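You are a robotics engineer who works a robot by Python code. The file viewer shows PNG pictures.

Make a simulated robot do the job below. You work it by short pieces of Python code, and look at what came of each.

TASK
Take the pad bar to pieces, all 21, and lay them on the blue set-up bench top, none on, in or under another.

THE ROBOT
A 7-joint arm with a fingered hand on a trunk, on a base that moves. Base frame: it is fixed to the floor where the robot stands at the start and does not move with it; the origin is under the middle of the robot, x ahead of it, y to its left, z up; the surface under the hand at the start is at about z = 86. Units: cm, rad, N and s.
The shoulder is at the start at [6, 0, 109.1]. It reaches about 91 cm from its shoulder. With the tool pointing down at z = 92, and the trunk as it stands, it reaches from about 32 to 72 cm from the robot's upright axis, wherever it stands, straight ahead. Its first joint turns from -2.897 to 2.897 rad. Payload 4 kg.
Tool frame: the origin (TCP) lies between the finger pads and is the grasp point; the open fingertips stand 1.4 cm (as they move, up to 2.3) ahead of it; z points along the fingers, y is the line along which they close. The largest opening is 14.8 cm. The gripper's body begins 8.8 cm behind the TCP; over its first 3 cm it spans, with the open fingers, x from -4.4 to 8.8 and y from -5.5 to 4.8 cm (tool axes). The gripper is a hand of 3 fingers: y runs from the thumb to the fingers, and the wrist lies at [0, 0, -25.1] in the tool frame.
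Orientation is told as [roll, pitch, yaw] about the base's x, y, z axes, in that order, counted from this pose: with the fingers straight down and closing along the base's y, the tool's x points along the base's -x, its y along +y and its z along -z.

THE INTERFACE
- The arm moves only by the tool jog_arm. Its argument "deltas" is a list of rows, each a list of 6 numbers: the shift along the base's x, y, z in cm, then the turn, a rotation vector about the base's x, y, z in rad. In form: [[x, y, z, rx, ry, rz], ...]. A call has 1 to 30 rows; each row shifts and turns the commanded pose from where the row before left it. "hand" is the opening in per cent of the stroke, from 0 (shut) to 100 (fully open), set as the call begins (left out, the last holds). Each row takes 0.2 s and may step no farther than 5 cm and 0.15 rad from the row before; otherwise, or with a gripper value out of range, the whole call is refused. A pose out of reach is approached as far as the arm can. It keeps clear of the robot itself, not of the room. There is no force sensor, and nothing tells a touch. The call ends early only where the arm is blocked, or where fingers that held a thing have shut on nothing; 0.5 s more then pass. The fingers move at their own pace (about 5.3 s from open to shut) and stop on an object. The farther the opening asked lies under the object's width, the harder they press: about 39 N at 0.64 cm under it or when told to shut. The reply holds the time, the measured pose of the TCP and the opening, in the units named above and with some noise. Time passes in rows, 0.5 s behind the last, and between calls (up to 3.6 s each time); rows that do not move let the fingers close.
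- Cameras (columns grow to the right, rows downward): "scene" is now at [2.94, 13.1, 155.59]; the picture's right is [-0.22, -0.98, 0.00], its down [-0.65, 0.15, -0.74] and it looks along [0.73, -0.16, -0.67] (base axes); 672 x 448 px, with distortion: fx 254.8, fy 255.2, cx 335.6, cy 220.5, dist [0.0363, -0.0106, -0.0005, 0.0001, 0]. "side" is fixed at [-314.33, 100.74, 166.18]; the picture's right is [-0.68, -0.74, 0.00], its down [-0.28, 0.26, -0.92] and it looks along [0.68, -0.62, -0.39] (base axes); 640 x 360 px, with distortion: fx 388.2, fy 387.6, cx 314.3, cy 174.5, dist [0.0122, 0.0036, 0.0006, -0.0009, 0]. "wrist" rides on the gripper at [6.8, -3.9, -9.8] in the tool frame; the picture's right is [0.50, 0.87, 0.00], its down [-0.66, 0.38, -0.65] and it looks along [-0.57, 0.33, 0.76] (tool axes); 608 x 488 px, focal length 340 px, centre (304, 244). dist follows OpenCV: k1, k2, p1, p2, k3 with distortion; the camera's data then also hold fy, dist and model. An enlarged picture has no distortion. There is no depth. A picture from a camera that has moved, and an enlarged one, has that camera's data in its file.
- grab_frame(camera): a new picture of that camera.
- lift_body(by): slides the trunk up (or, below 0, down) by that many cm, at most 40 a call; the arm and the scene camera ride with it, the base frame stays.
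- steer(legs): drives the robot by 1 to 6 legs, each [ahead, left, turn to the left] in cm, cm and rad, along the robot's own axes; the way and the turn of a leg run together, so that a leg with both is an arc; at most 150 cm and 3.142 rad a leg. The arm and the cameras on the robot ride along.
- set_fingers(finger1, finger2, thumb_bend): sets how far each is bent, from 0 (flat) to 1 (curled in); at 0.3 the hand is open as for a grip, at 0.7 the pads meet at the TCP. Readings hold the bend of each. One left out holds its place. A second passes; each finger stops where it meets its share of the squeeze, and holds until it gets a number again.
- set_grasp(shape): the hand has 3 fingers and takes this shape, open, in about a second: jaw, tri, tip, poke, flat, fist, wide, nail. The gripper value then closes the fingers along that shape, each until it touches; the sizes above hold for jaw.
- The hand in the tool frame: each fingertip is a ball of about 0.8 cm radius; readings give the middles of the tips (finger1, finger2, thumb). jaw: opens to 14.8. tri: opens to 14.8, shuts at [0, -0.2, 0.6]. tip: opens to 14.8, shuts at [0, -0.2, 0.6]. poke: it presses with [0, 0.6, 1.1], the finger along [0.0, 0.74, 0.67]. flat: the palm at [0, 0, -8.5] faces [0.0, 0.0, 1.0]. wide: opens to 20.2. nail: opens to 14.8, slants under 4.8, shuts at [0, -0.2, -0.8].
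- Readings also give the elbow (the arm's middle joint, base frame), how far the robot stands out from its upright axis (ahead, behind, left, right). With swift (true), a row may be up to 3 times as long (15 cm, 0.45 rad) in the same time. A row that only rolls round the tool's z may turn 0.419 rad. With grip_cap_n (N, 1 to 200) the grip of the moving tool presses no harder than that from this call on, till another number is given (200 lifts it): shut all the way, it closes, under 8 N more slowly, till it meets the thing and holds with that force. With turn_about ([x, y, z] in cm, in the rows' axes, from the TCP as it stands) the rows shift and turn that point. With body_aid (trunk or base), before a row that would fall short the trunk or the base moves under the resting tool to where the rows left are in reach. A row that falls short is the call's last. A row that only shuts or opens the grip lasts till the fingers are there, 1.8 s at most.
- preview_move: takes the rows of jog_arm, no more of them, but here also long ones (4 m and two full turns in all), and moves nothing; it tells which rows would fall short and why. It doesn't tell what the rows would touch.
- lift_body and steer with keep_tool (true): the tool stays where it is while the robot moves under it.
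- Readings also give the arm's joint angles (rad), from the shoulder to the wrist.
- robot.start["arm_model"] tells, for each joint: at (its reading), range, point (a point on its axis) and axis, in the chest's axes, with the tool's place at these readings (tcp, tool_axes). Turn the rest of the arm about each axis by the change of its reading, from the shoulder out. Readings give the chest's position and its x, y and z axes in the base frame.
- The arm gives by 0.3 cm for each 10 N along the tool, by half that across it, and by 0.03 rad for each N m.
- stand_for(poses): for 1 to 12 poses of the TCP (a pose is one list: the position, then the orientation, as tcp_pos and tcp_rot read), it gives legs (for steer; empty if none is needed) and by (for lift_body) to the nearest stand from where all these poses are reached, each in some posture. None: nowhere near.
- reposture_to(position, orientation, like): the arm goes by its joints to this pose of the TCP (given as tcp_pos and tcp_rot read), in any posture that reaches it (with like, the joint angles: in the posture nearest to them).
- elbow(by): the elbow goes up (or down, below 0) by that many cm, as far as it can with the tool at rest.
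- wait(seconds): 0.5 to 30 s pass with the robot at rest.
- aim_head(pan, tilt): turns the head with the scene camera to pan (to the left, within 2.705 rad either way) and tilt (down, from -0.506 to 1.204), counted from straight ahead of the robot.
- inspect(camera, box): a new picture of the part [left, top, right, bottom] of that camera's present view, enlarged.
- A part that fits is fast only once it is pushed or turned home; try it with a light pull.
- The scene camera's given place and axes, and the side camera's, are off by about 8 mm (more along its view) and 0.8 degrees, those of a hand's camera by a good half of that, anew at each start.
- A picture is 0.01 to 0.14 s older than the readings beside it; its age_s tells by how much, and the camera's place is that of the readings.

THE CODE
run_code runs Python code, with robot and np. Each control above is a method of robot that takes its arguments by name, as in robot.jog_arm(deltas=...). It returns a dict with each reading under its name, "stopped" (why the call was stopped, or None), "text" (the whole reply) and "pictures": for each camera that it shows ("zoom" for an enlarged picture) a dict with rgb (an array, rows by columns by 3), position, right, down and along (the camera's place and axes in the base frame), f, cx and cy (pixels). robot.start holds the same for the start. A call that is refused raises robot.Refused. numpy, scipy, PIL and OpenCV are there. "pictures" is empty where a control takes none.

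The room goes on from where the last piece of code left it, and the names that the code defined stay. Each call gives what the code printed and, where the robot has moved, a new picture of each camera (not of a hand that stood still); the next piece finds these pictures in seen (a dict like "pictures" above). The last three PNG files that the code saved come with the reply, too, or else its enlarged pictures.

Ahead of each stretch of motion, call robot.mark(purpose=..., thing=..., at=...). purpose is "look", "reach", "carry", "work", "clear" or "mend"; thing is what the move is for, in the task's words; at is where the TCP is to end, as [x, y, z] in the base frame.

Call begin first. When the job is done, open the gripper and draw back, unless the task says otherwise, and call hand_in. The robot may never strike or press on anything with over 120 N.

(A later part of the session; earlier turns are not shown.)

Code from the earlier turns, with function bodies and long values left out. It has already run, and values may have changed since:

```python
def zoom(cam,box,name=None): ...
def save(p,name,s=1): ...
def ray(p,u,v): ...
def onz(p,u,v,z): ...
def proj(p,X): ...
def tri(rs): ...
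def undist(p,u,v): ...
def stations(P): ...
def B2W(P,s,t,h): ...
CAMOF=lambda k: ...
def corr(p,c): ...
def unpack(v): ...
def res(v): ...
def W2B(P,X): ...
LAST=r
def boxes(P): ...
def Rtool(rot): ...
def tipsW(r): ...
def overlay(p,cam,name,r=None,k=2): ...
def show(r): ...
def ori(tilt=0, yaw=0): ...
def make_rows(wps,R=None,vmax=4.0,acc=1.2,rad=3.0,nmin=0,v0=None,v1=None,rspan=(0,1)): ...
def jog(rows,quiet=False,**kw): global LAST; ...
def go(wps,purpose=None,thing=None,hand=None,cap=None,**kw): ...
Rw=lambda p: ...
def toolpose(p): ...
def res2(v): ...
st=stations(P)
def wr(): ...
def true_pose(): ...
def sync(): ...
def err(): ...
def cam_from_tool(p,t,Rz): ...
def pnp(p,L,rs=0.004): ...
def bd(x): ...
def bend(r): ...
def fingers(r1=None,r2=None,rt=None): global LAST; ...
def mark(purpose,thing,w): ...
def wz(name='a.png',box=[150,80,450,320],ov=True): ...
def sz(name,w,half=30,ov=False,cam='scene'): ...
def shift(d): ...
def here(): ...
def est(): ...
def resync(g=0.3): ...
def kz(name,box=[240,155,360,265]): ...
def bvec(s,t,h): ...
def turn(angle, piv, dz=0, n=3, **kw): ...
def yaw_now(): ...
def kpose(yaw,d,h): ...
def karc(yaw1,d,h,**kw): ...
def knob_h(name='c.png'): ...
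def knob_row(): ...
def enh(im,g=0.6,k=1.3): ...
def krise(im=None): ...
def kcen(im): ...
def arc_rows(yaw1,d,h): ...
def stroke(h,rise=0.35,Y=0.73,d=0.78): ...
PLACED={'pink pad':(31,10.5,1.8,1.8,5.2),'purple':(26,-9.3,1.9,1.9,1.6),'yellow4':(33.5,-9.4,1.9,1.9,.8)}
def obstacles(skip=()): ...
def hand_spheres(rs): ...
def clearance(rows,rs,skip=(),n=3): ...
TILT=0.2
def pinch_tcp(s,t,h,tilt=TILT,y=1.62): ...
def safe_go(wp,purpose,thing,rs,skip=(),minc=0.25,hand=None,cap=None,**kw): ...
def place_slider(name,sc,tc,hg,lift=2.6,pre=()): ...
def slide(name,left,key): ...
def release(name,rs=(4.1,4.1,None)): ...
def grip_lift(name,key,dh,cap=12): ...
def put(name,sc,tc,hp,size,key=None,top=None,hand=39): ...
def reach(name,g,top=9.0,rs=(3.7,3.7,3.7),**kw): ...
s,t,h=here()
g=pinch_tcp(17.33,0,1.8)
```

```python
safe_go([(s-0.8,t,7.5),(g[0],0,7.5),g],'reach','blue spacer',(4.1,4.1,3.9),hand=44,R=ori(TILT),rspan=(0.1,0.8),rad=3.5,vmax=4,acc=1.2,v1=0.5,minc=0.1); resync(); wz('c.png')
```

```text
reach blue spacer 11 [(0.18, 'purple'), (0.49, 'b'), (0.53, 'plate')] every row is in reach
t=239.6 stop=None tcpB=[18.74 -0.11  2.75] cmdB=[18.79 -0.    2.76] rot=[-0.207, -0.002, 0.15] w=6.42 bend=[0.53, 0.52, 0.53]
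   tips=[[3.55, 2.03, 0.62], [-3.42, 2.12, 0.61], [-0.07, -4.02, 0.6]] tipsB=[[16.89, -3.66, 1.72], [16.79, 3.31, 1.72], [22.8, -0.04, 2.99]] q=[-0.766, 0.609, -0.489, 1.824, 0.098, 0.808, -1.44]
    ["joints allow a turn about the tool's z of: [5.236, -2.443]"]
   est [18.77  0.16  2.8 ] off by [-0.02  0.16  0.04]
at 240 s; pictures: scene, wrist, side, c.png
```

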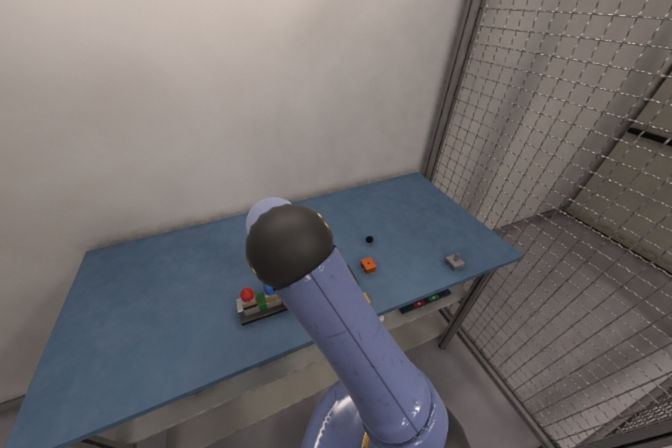

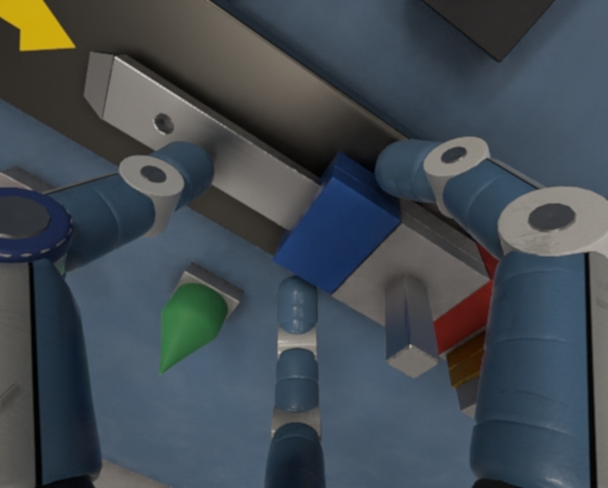

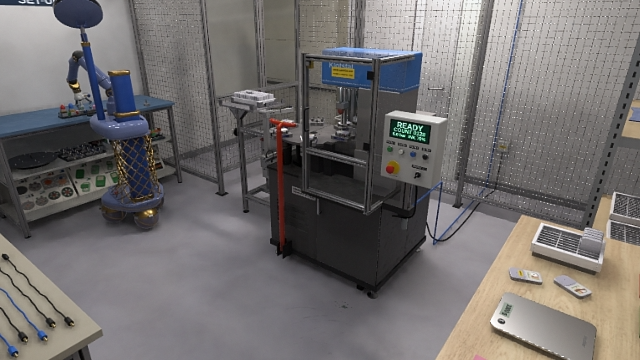

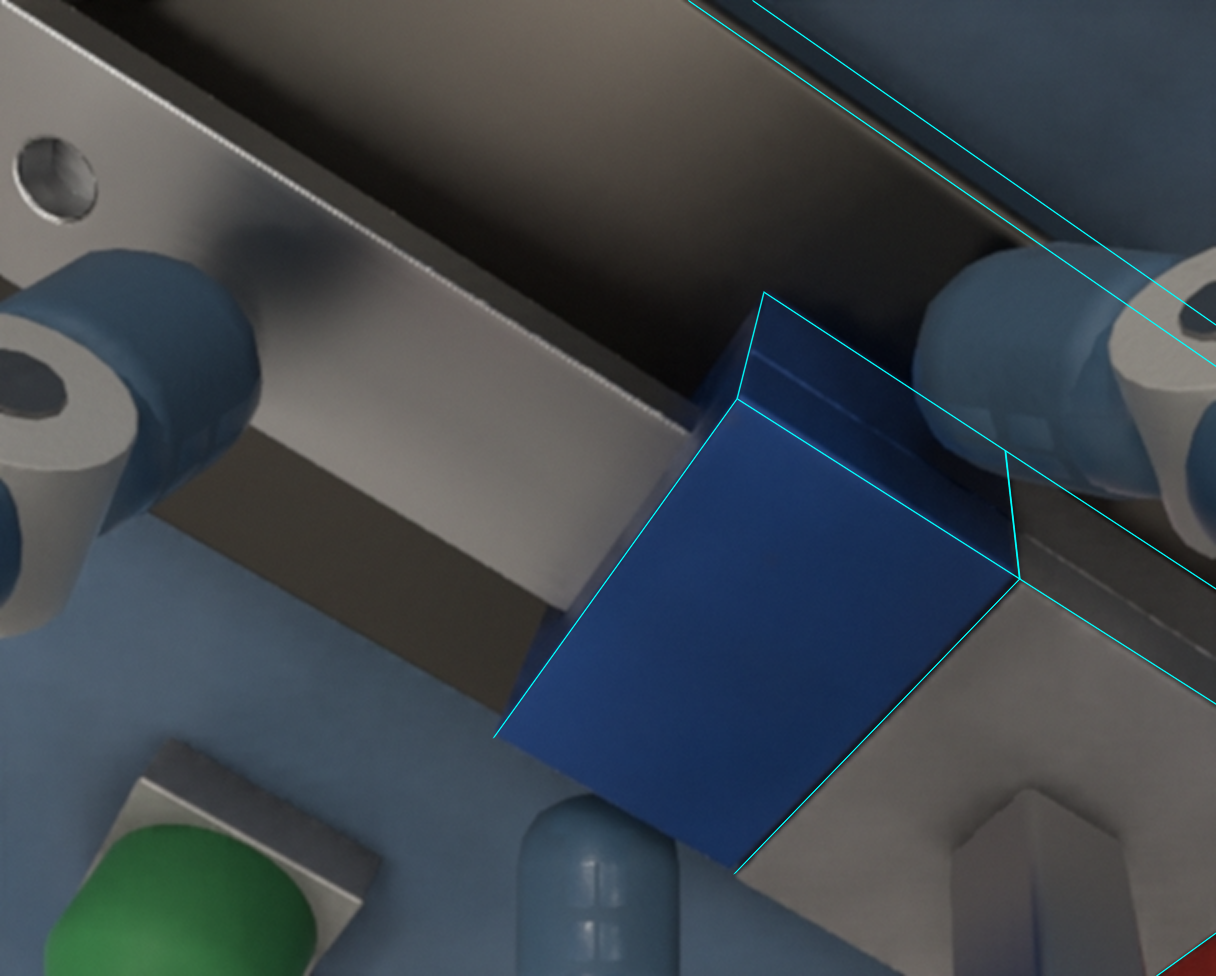

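```python
hg=slide('blue spacer',st['b'],'b'); wz('a.png')
assert max(LAST['bend'][:2])<0.595
place_slider('blue spacer',47.5,1.5,hg,lift=2.6)
release('blue spacer'); PLACED['blue sp']=(47.5,1.5,1.4,2.2,2.4); wz('b.png',ov=False)
reach('carrier',pinch_tcp(st['m3']+0.05,0,1.85),top=6,rs=(4.1,4.1,4.05),rad=2.5)
```

```text
t=240.9 stop=None tcpB=[18.76 -0.13  2.76] cmdB=[18.78  0.05  2.77] rot=[-0.207, -0.002, 0.15] w=4.67 bend=[0.56, 0.58, 0.53]
   tips=[[2.99, 1.39, 0.66], [-2.63, 1.39, 0.76], [-0.07, -4.02, 0.6]] tipsB=[[17.54, -3.11, 1.82], [17.55, 2.51, 1.73], [22.82, -0.05, 3.0]] q=[-0.766, 0.609, -0.49, 1.824, 0.098, 0.808, -1.44]
work blue spacer 11 [(0.55, 'c3'), (0.67, 'rail'), (0.96, 'plate')] every row is in reach
t=243.4 stop=None tcpB=[31.31 -0.29  2.63] cmdB=[31.32 -0.    2.79] rot=[-0.202, -0.003, 0.15] w=4.75 bend=[0.56, 0.58, 0.53]
   tips=[[3.08, 1.43, 0.84], [-2.39, 1.53, 0.69], [-0.07, -4.02, 0.6]] tipsB=[[30.08, -3.37, 1.51], [29.94, 2.1, 1.65], [35.36, -0.22, 2.85]] q=[-0.51, 0.579, -0.504, 1.883, 0.099, 0.724, -1.714]
    ["joints allow a turn about the tool's z of: [5.585, -2.269]"]
   est [-0.12 -0.09 -0.04]
carry blue spacer 14 [(1.08, 'plate'), (1.92, 'rail'), (2.61, 'clamp')] every row is in reach
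t=246.5 stop=None tcpB=[48.97  1.24  1.34] cmdB=[48.96  1.5   1.29] rot=[-0.204, -0.001, 0.15] w=4.72 bend=[0.56, 0.58, 0.53]
   tips=[[3.08, 1.43, 0.84], [-2.39, 1.53, 0.69], [-0.07, -4.02, 0.6]] tipsB=[[47.74, -1.84, 0.22], [47.61, 3.63, 0.35], [53.03, 1.31, 1.56]] q=[-0.086, 0.726, -0.471, 1.66, 0.178, 0.733, -2.112]
    ["joints allow a turn about the tool's z of: [5.76, -1.745]"]
   est [49.    1.31  1.21] off by [ 0.04 -0.19 -0.08]
t=247.6 stop=None tcpB=[48.97  1.25  1.38] cmdB=[48.97  1.44  1.26] rot=[-0.204, -0.003, 0.15] w=5.49 bend=[0.52, 0.52, 0.53]
   tips=[[3.6, 1.97, 0.6], [-3.53, 1.99, 0.58], [-0.07, -4.02, 0.6]] tipsB=[[47.17, -2.35, 0.38], [47.14, 4.78, 0.42], [53.03, 1.32, 1.6]] q=[-0.086, 0.726, -0.471, 1.66, 0.178, 0.735, -2.112]
reach carrier 16 [(0.42, 'blue sp'), (0.49, 'c3'), (0.7, 'rail')] every row is in reach
t=251.3 stop=None tcpB=[15.31 -0.16  2.82] cmdB=[15.45 -0.    2.81] rot=[-0.206, -0.003, 0.149] w=5.49 bend=[0.52, 0.52, 0.53]
   tips=[[3.47, 1.99, 0.63], [-3.53, 2.11, 0.63], [-0.07, -4.02, 0.6]] tipsB=[[13.49, -3.63, 1.78], [13.37, 3.37, 1.78], [19.36, -0.09, 3.05]] q=[-0.822, 0.63, -0.48, 1.782, 0.105, 0.843, -1.374]
    ["joints allow a turn about the tool's z of: [5.061, -2.443]"]
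   est [15.37  0.11  2.87] off by [-0.07  0.11  0.06]
at 251 s; pictures: scene, wrist, side, a.png, b.png, c.png
```

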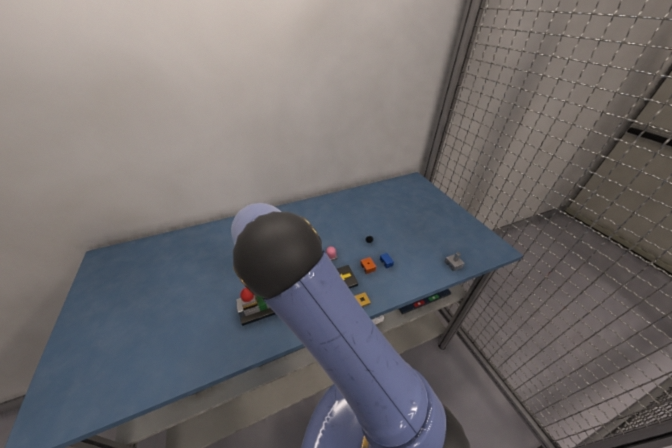

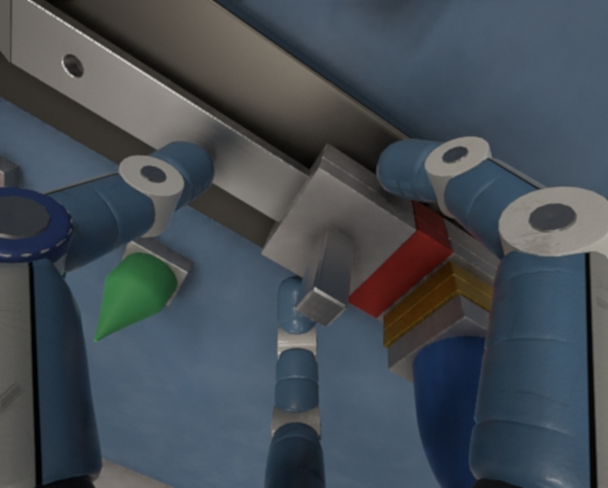

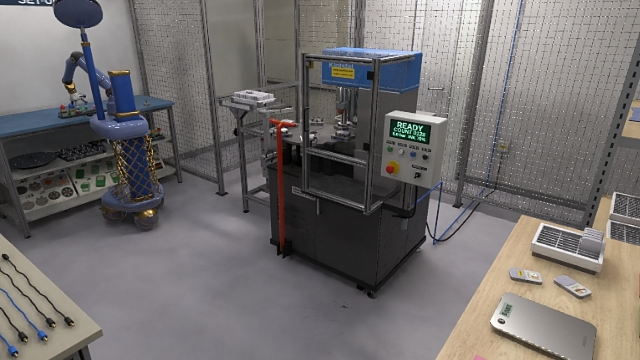

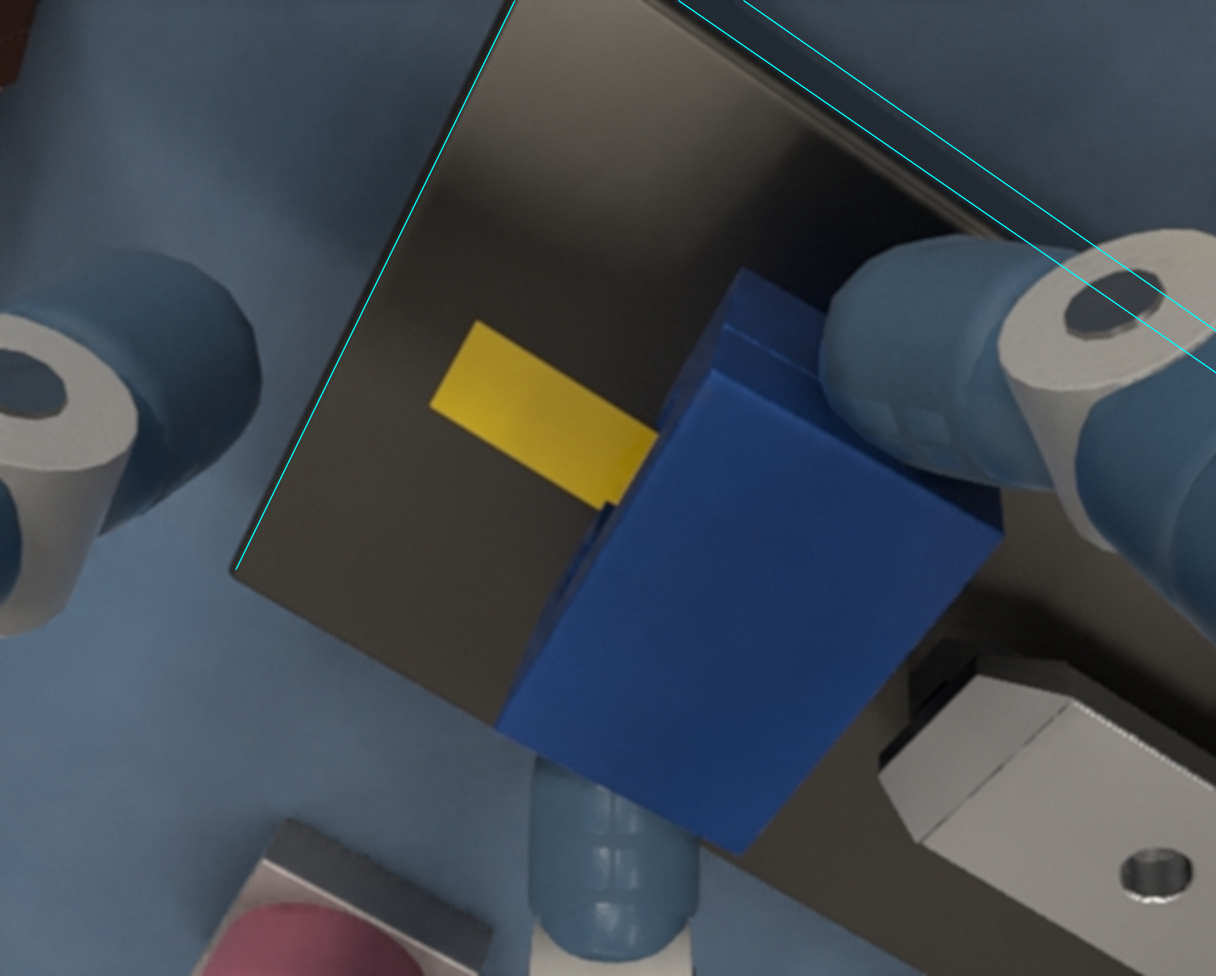

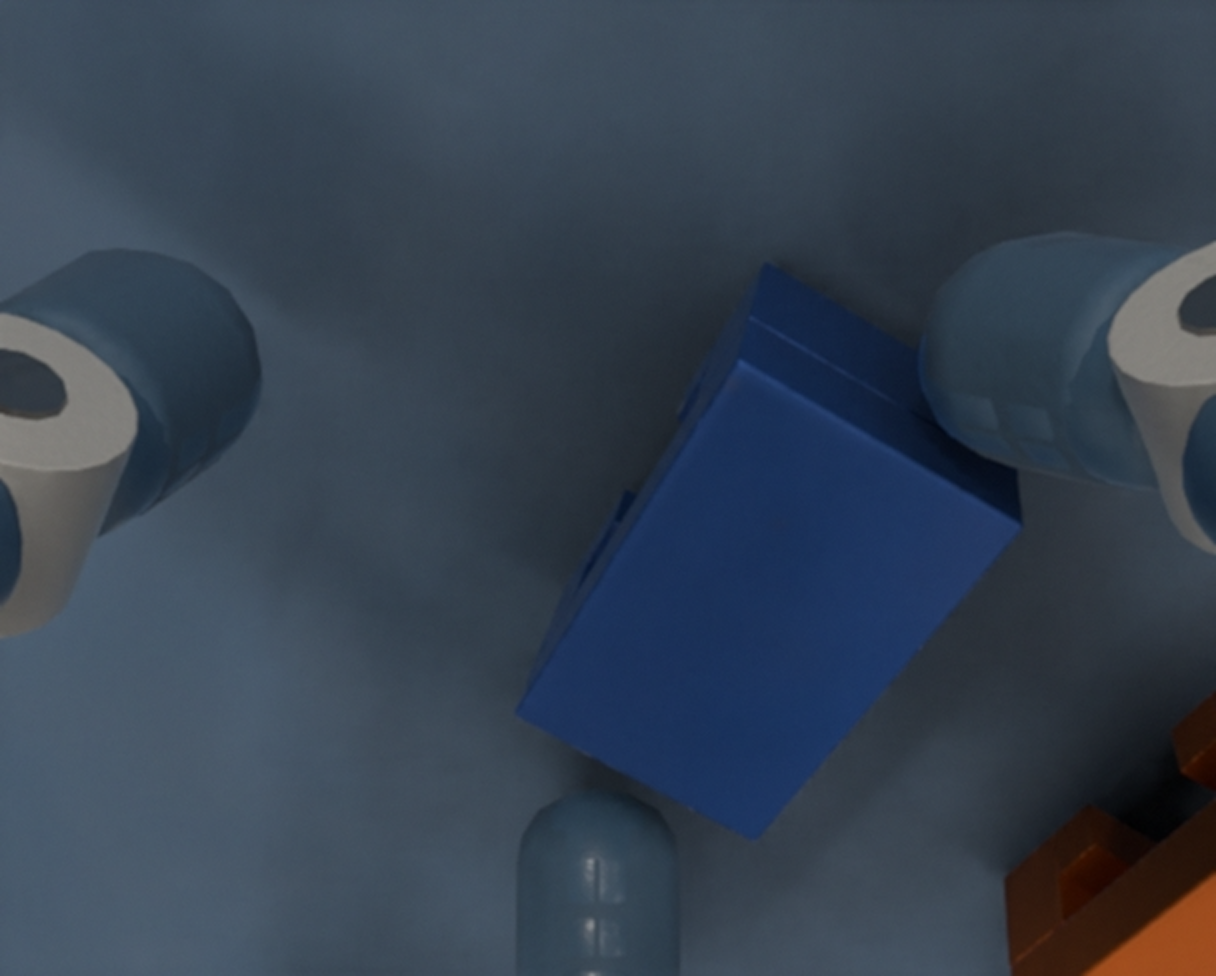

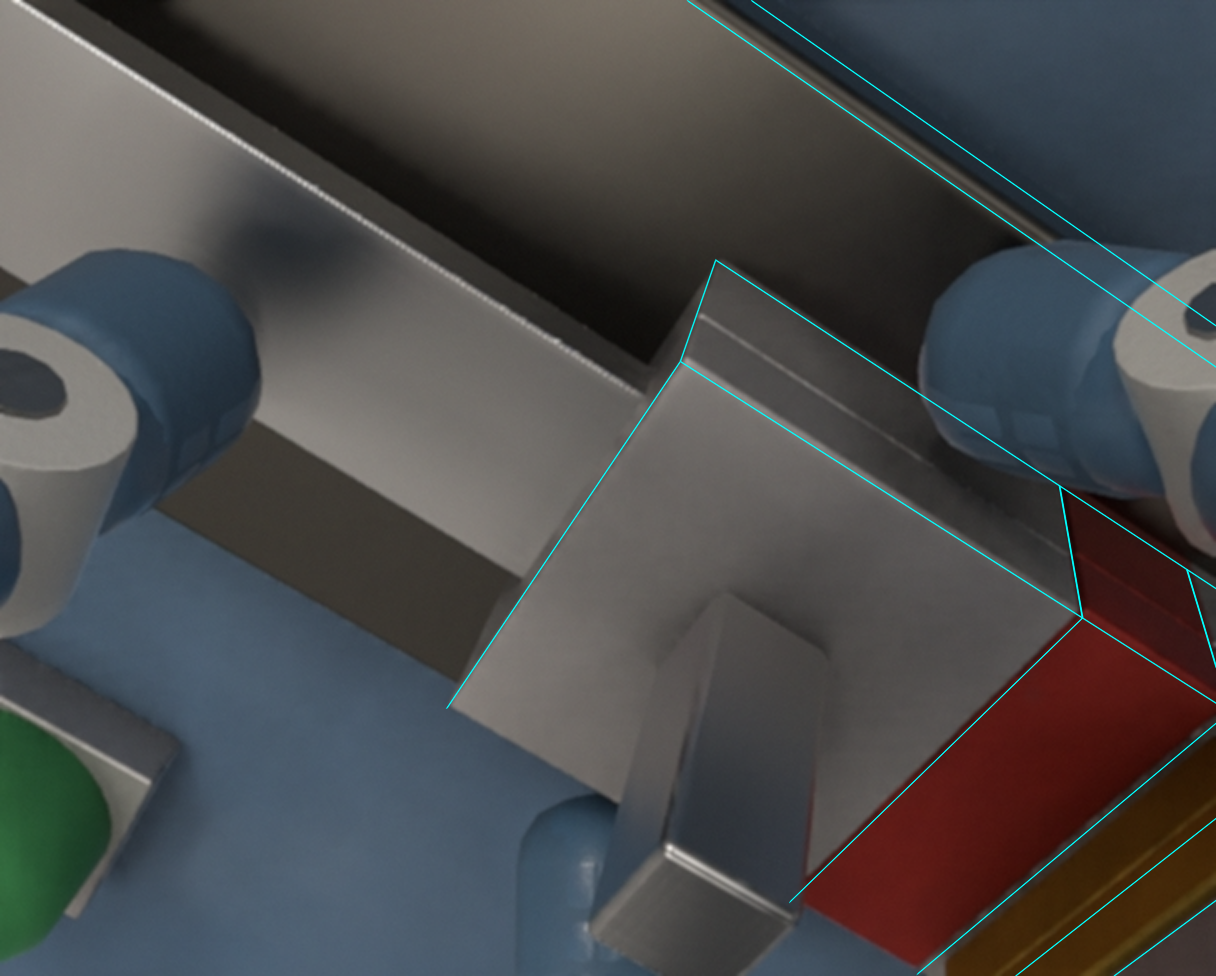

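```python
hg=slide('carrier',st['c3'],'c3'); wz('a.png')
assert max(LAST['bend'][:2])<0.595
place_slider('carrier',59.2,-8,hg,lift=2.6)
release('carrier'); PLACED['carrier3']=(59.2,-8,2.05,2.2,2.4); PLACED['cpost3']=(59.2,-8,.6,.6,5.7); wz('b.png',ov=False)
s,t,h=here(); m=st['m2']+0.4
r=safe_go([(s,t,8.5),(m,0,13.5),(m,0,5.5)],'reach','blue pad',(3.85,3.85,3.85),hand=41,R=ori(),rad=4,vmax=4.5,acc=1.0,v1=0.5,rspan=(0.2,0.7),minc=0.15); resync(); wz('c.png')
```

```text
t=252.6 stop=None tcpB=[15.3  -0.13  2.77] cmdB=[15.42  0.03  2.83] rot=[-0.206, -0.003, 0.149] w=4.82 bend=[0.56, 0.59, 0.53]
   tips=[[2.99, 1.52, 0.76], [-2.52, 1.41, 0.71], [-0.07, -4.02, 0.6]] tipsB=[[13.97, -3.12, 1.7], [14.07, 2.39, 1.79], [19.36, -0.06, 3.0]] q=[-0.822, 0.632, -0.48, 1.782, 0.105, 0.841, -1.374]
work carrier 13 [(0.72, 'rail'), (0.81, 'padtop2'), (1.02, 'plate')] every row is in reach
t=255.6 stop=None tcpB=[32.04 -0.12  2.72] cmdB=[32.01 -0.    2.85] rot=[-0.204, 0.001, 0.147] w=4.89 bend=[0.55, 0.59, 0.53]
   tips=[[3.19, 1.58, 0.7], [-2.41, 1.48, 0.6], [-0.07, -4.02, 0.6]] tipsB=[[30.63, -3.31, 1.72], [30.72, 2.29, 1.83], [36.1, -0.06, 2.94]] q=[-0.485, 0.581, -0.494, 1.874, 0.089, 0.726, -1.719]
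    ["joints allow a turn about the tool's z of: [5.585, -2.094]"]
   est [ 0.02  0.14 -0.14]
carry carrier 17 [(0.89, 'carrier4'), (1.07, 'cpost4'), (1.15, 'plate')] every row is in reach
t=259.4 stop=None tcpB=[60.61 -8.32  1.3 ] cmdB=[60.66 -8.    1.35] rot=[-0.204, -0.001, 0.149] w=4.91 bend=[0.55, 0.59, 0.53]
   tips=[[3.19, 1.58, 0.7], [-2.41, 1.48, 0.6], [-0.07, -4.02, 0.6]] tipsB=[[59.2, -11.51, 0.29], [59.28, -5.91, 0.41], [64.67, -8.25, 1.52]] q=[0.225, 0.674, -0.445, 1.747, 0.199, 0.641, -2.435]
    ["joints allow a turn about the tool's z of: [6.109, -1.396]"]
   est [60.64 -7.99  1.4 ] off by [-0.02  0.01  0.05]
t=260.5 stop=None tcpB=[60.6  -8.19  1.57] cmdB=[60.65 -8.    1.36] rot=[-0.204, -0.001, 0.149] w=5.52 bend=[0.52, 0.52, 0.53]
   tips=[[3.61, 1.98, 0.64], [-3.58, 2.02, 0.6], [-0.07, -4.02, 0.6]] tipsB=[[58.79, -11.79, 0.54], [58.74, -4.6, 0.57], [64.66, -8.12, 1.79]] q=[0.225, 0.672, -0.445, 1.747, 0.197, 0.642, -2.433]
reach blue pad 21 [(0.25, 'carrier3'), (0.67, 'pad2'), (0.83, 'sh21')] every row is in reach
t=265.2 stop=None tcpB=[ 8.58 -0.14  5.45] cmdB=[ 8.68 -0.    5.5 ] rot=[-0.005, -0.003, 0.153] w=6.0 bend=[0.54, 0.54, 0.54]
   tips=[[3.27, 1.87, 0.61], [-3.28, 1.87, 0.57], [0.01, -3.91, 0.62]] tipsB=[[6.72, -3.42, 4.82], [6.7, 3.13, 4.88], [12.49, -0.13, 4.85]] q=[-0.71, 0.55, -0.281, 1.742, 0.182, 0.874, -1.374]
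    ["joints allow a turn about the tool's z of: [5.061, -2.618]"]
   est [ 8.6  -0.    5.46] off by [-0.08 -0.   -0.04]
at 265 s; pictures: scene, wrist, side, a.png, b.png, c.png
```

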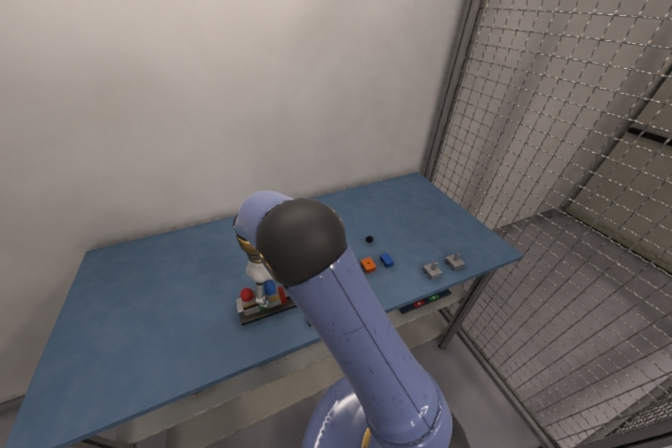

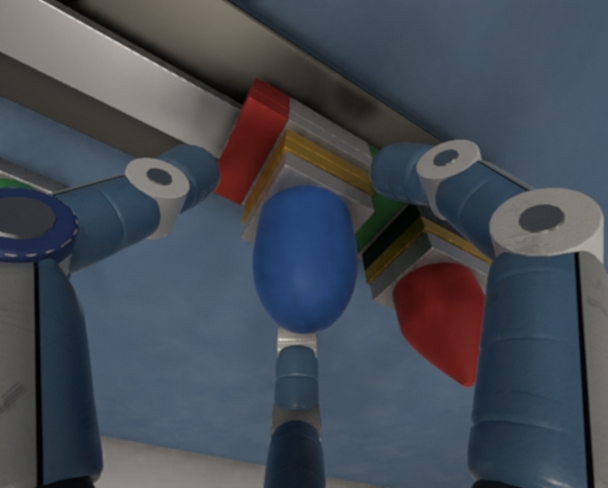

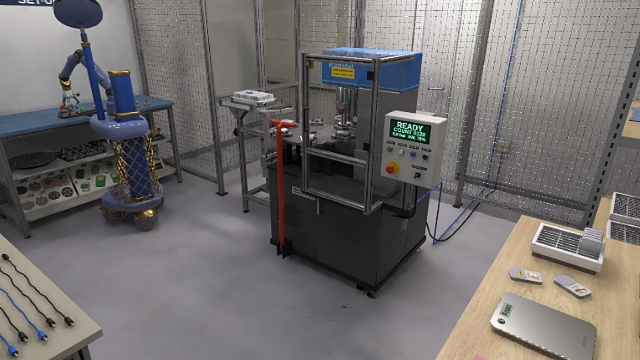

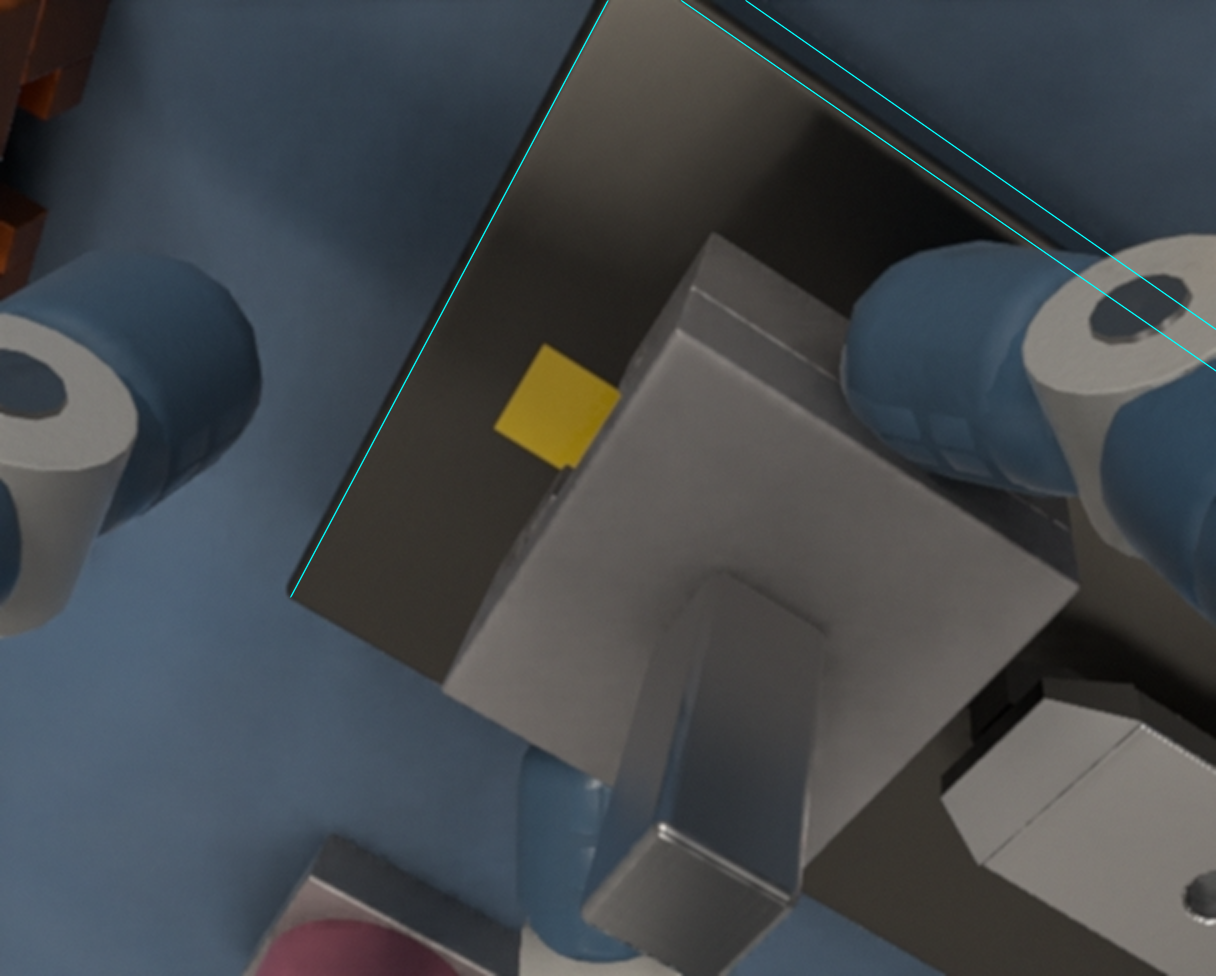

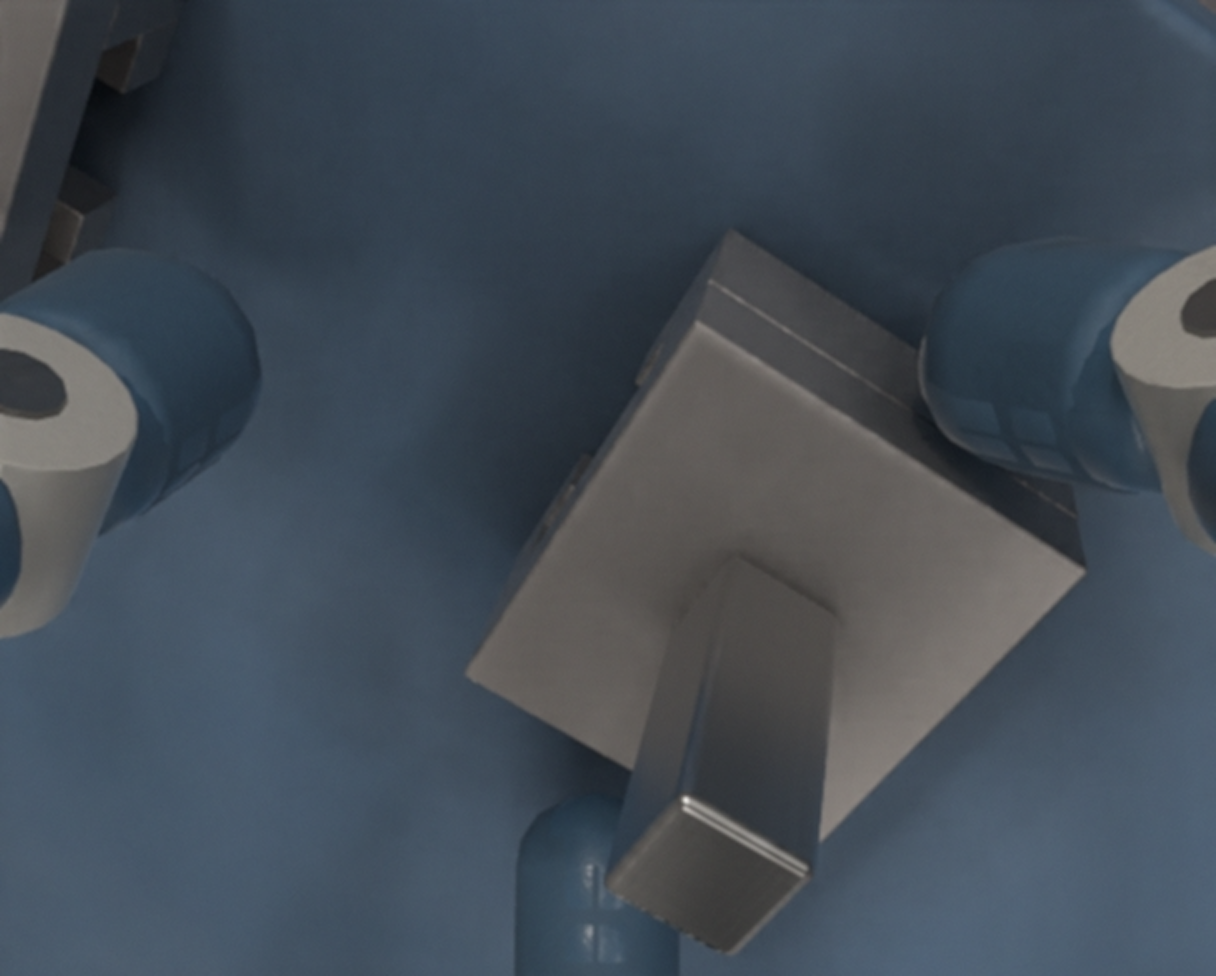

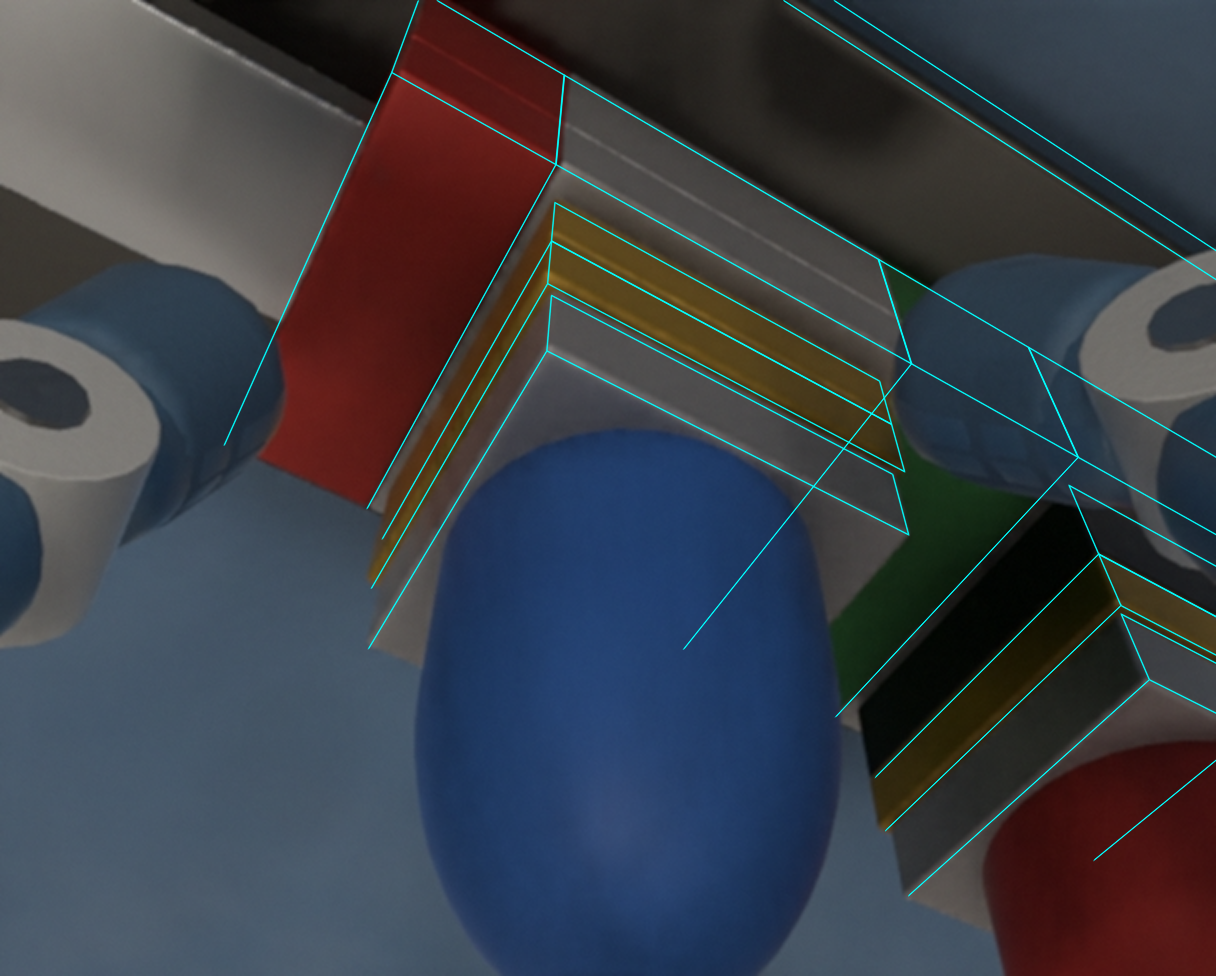

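```python
hg=grip_lift('blue pad','pad2',2.8); assert max(LAST['bend'])<0.66
put('blue pad',10.4,10.5,0.05,(1.8,1.8,5.6))
reach('yellow shim',(st['m2']+0.35,0,4.45),top=9.3,minc=0.15)
```

```text
t=267.1 stop=None tcpB=[ 8.6  -0.14  5.43] cmdB=[ 8.66 -0.    5.49] rot=[-0.005, -0.003, 0.153] w=3.5 bend=[0.6, 0.6, 0.62]
   tips=[[2.38, 1.33, 0.55], [-2.3, 1.31, 0.51], [0.0, -1.96, 0.46]] tipsB=[[7.28, -2.53, 4.86], [7.28, 2.15, 4.92], [10.56, -0.14, 4.98]] q=[-0.71, 0.55, -0.281, 1.742, 0.182, 0.874, -1.374]
    ["joints allow a turn about the tool's z of: [5.061, -2.618]"]
t=268.8 stop=None tcpB=[8.69 0.02 8.33] cmdB=[ 8.66 -0.    8.29] rot=[-0.005, -0.003, 0.153] w=3.44 bend=[0.6, 0.61, 0.63]
   tips=[[2.4, 1.23, 0.5], [-2.29, 1.22, 0.44], [0.0, -1.96, 0.46]] tipsB=[[7.47, -2.38, 7.81], [7.46, 2.31, 7.89], [10.65, 0.03, 7.88]] q=[-0.71, 0.506, -0.286, 1.712, 0.162, 0.946, -1.36]
    ["joints allow a turn about the tool's z of: [5.061, -2.618]"]
   est [0.04 0.13 0.1 ]
carry blue pad 12 [(1.18, 'post2'), (1.23, 'green pad'), (1.92, 'plate')] every row is in reach
t=271.7 stop=None tcpB=[10.98 10.36 -0.1 ] cmdB=[10.8  10.5   0.05] rot=[-0.005, -0.003, 0.153] w=3.44 bend=[0.6, 0.61, 0.63]
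   tips=[[2.4, 1.23, 0.5], [-2.29, 1.22, 0.44], [0.0, -1.96, 0.46]] tipsB=[[9.76, 7.95, -0.62], [9.76, 12.64, -0.54], [12.95, 10.37, -0.55]] q=[-0.548, 0.881, -0.257, 1.314, 0.23, 0.974, -1.471]
    ["joints allow a turn about the tool's z of: [4.887, -2.094]"]
   est [10.87 10.43 -0.09] off by [ 0.07 -0.07 -0.14]
t=273.0 stop=None tcpB=[10.99 10.37 -0.06] cmdB=[10.82 10.48  0.01] rot=[-0.005, -0.003, 0.153] w=5.98 bend=[0.54, 0.54, 0.54]
   tips=[[3.32, 1.93, 0.56], [-3.19, 1.93, 0.61], [-0.02, -3.53, 0.49]] tipsB=[[9.08, 7.04, -0.64], [9.06, 13.55, -0.67], [14.53, 10.4, -0.53]] q=[-0.548, 0.881, -0.257, 1.314, 0.23, 0.974, -1.471]
    ["joints allow a turn about the tool's z of: [4.887, -2.094]"]
reach yellow shim 12 [(0.46, 'sh21'), (0.5, 'blue pad'), (0.61, 'sh20')] every row is in reach
t=275.8 stop=None tcpB=[8.83 0.   4.44] cmdB=[ 8.63 -0.    4.45] rot=[-0.005, -0.003, 0.153] w=5.94 bend=[0.54, 0.54, 0.54]
   tips=[[3.25, 1.87, 0.63], [-3.19, 1.93, 0.61], [-0.02, -3.53, 0.49]] tipsB=[[6.97, -3.25, 3.79], [6.89, 3.19, 3.83], [12.36, 0.04, 3.97]] q=[-0.696, 0.564, -0.267, 1.751, 0.18, 0.852, -1.374]
    ["joints allow a turn about the tool's z of: [5.061, -2.618]"]
   est [ 8.75 -0.04  4.35] off by [ 0.12 -0.04 -0.1 ]
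at 276 s; pictures: scene, wrist, side, a.png, b.png, c.png
```

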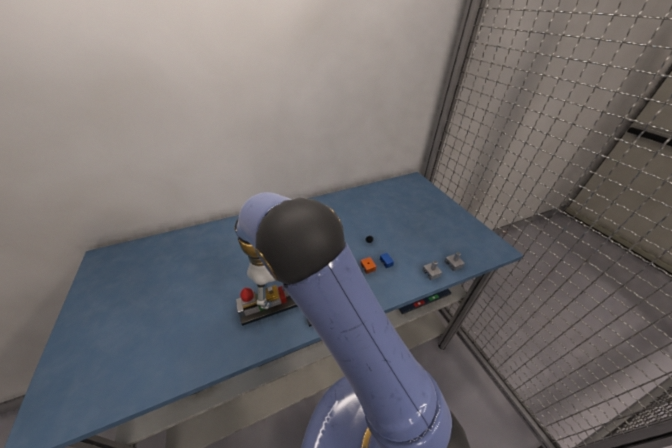

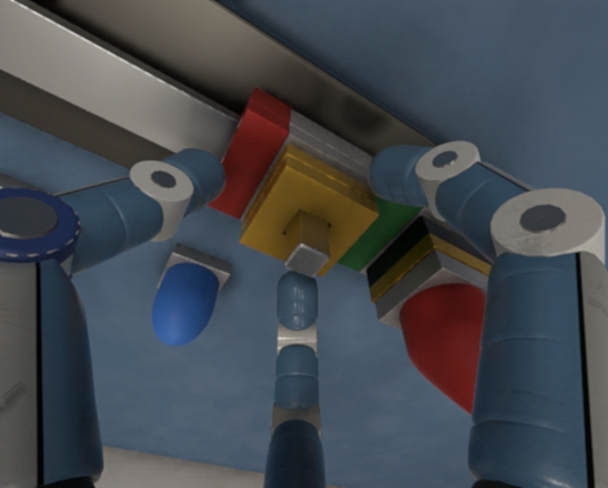

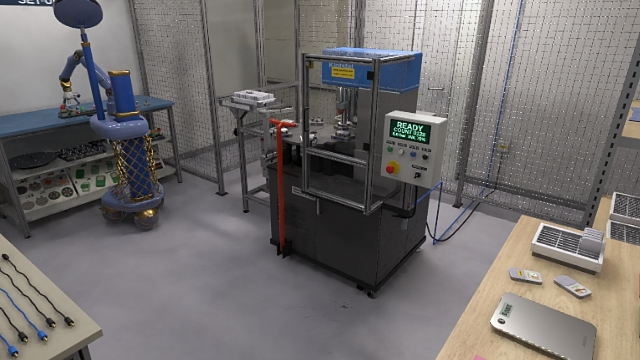

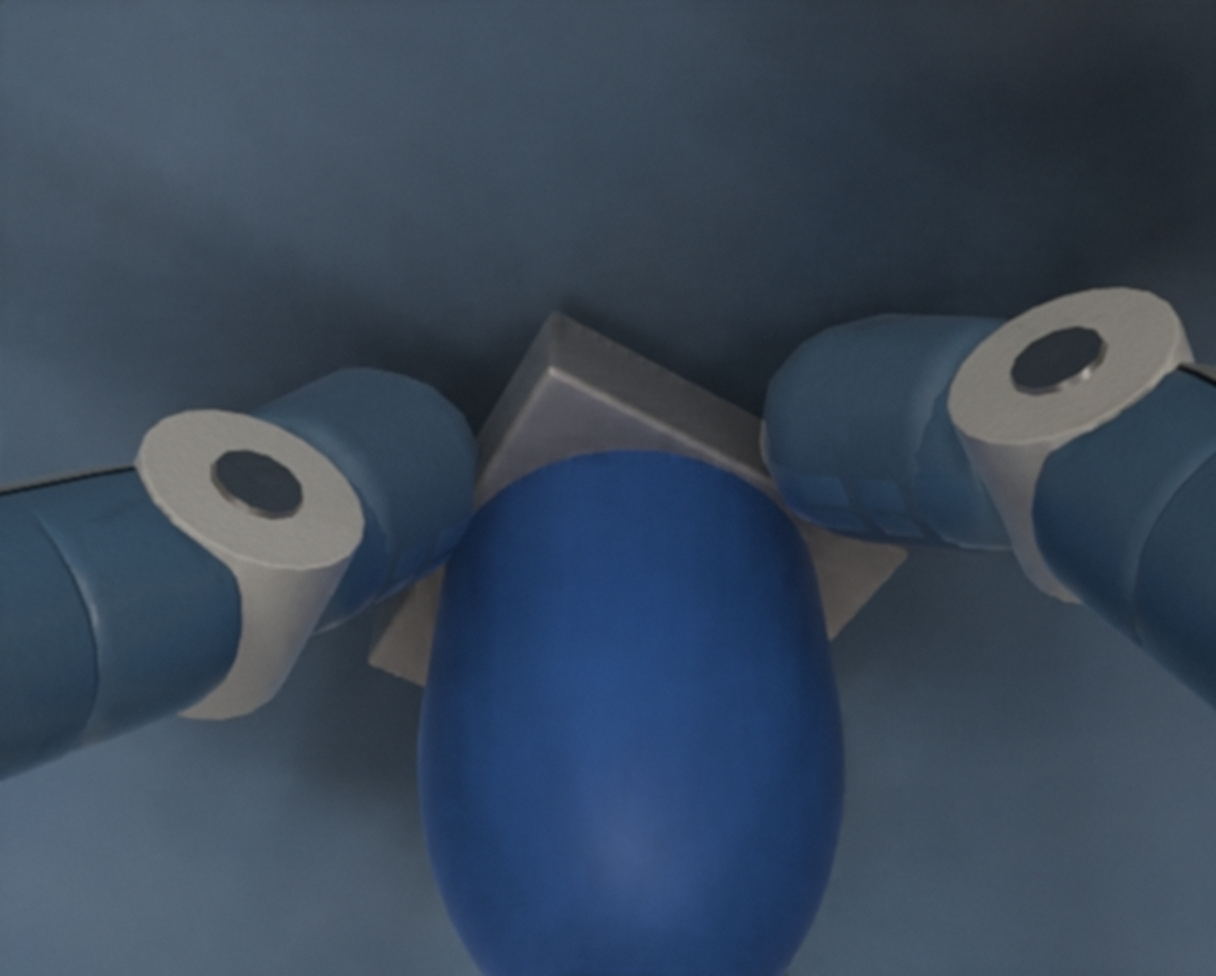

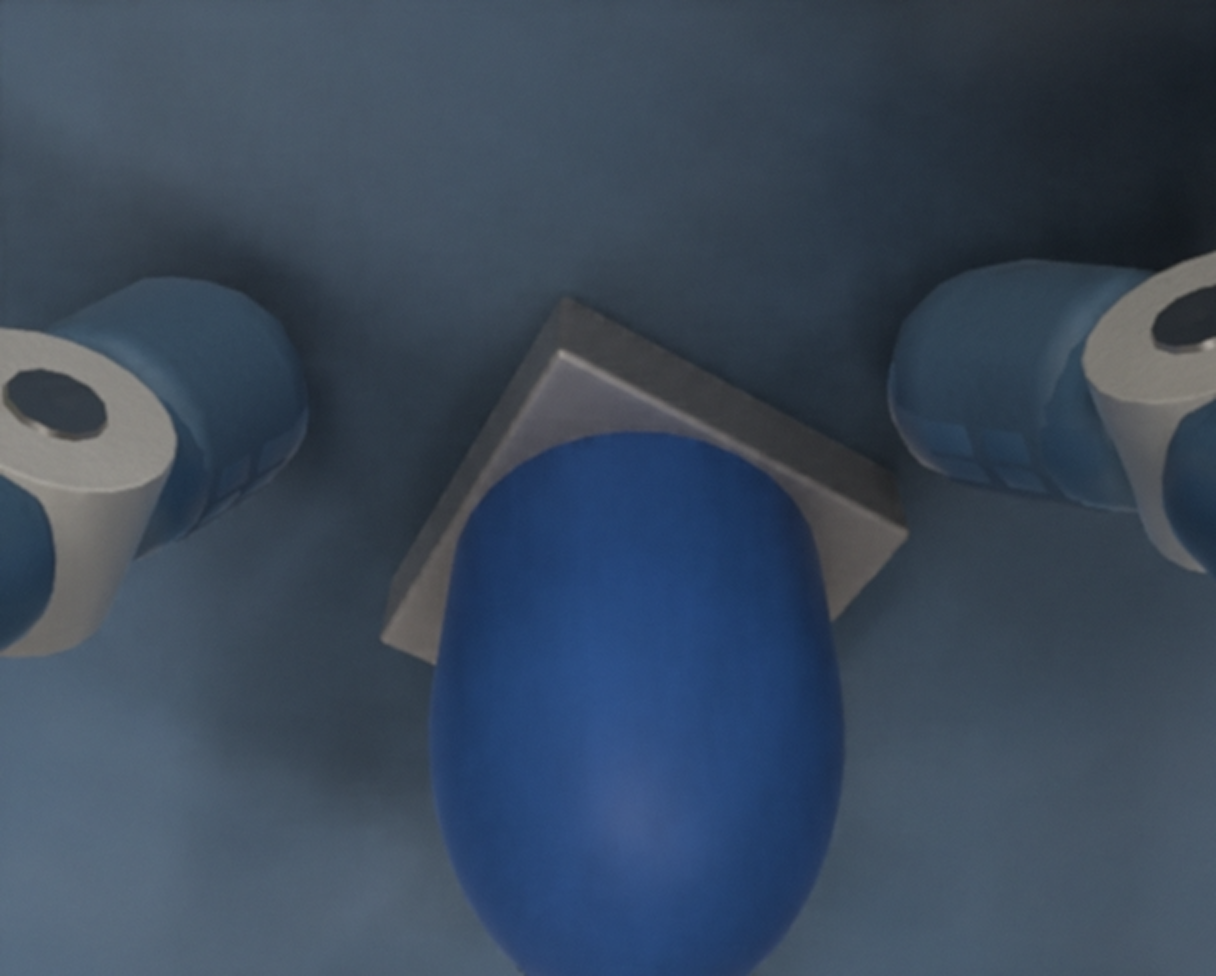

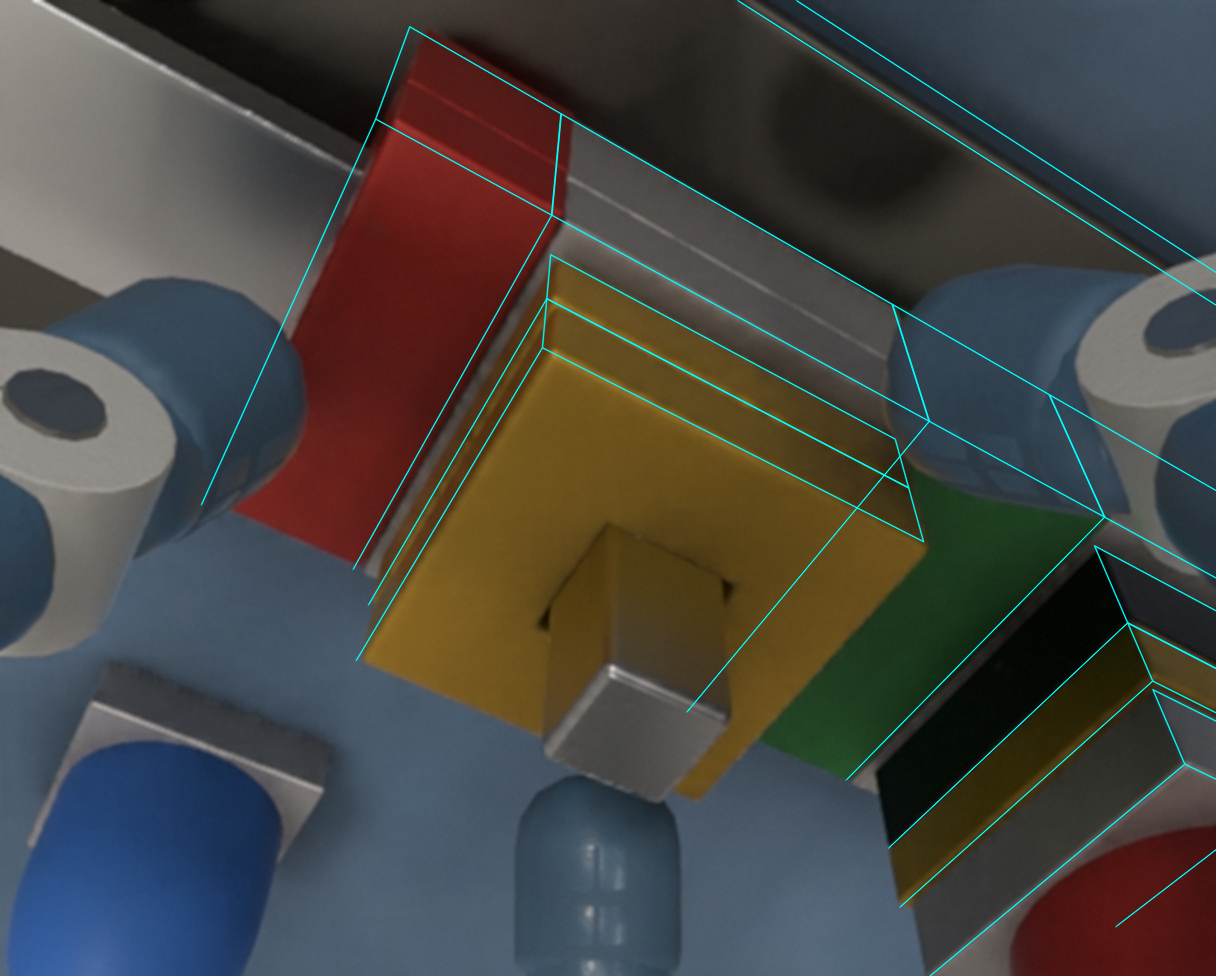

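```python
hg=grip_lift('yellow shim','sh21',3.7,cap=10)
wz('a.png',ov=False); sz('b.png',(8,0,5),20,cam='side')
```

```text
t=277.8 stop=None tcpB=[8.83 0.   4.46] cmdB=[ 8.66 -0.01  4.42] rot=[-0.005, -0.003, 0.153] w=3.48 bend=[0.59, 0.6, 0.63]
   tips=[[2.5, 1.35, 0.62], [-2.37, 1.33, 0.44], [0.05, -2.01, 0.5]] tipsB=[[7.49, -2.5, 3.82], [7.49, 2.37, 4.02], [10.84, -0.04, 3.97]] q=[-0.696, 0.564, -0.267, 1.751, 0.18, 0.85, -1.374]
    ["joints allow a turn about the tool's z of: [5.061, -2.618]"]
t=279.5 stop=None tcpB=[ 8.78 -0.02  8.  ] cmdB=[ 8.66 -0.01  8.12] rot=[-0.005, -0.003, 0.153] w=3.44 bend=[0.59, 0.59, 0.63]
   tips=[[2.54, 1.43, 0.53], [-2.35, 1.28, 0.63], [0.06, -1.89, 0.48]] tipsB=[[7.36, -2.56, 7.45], [7.49, 2.33, 7.37], [10.67, -0.07, 7.53]] q=[-0.702, 0.506, -0.272, 1.716, 0.155, 0.939, -1.353]
    ["joints allow a turn about the tool's z of: [5.061, -2.618]"]
   est [ 0.12  0.12 -0.03]
at 280 s; pictures: scene, wrist, side, a.png, b.png
```

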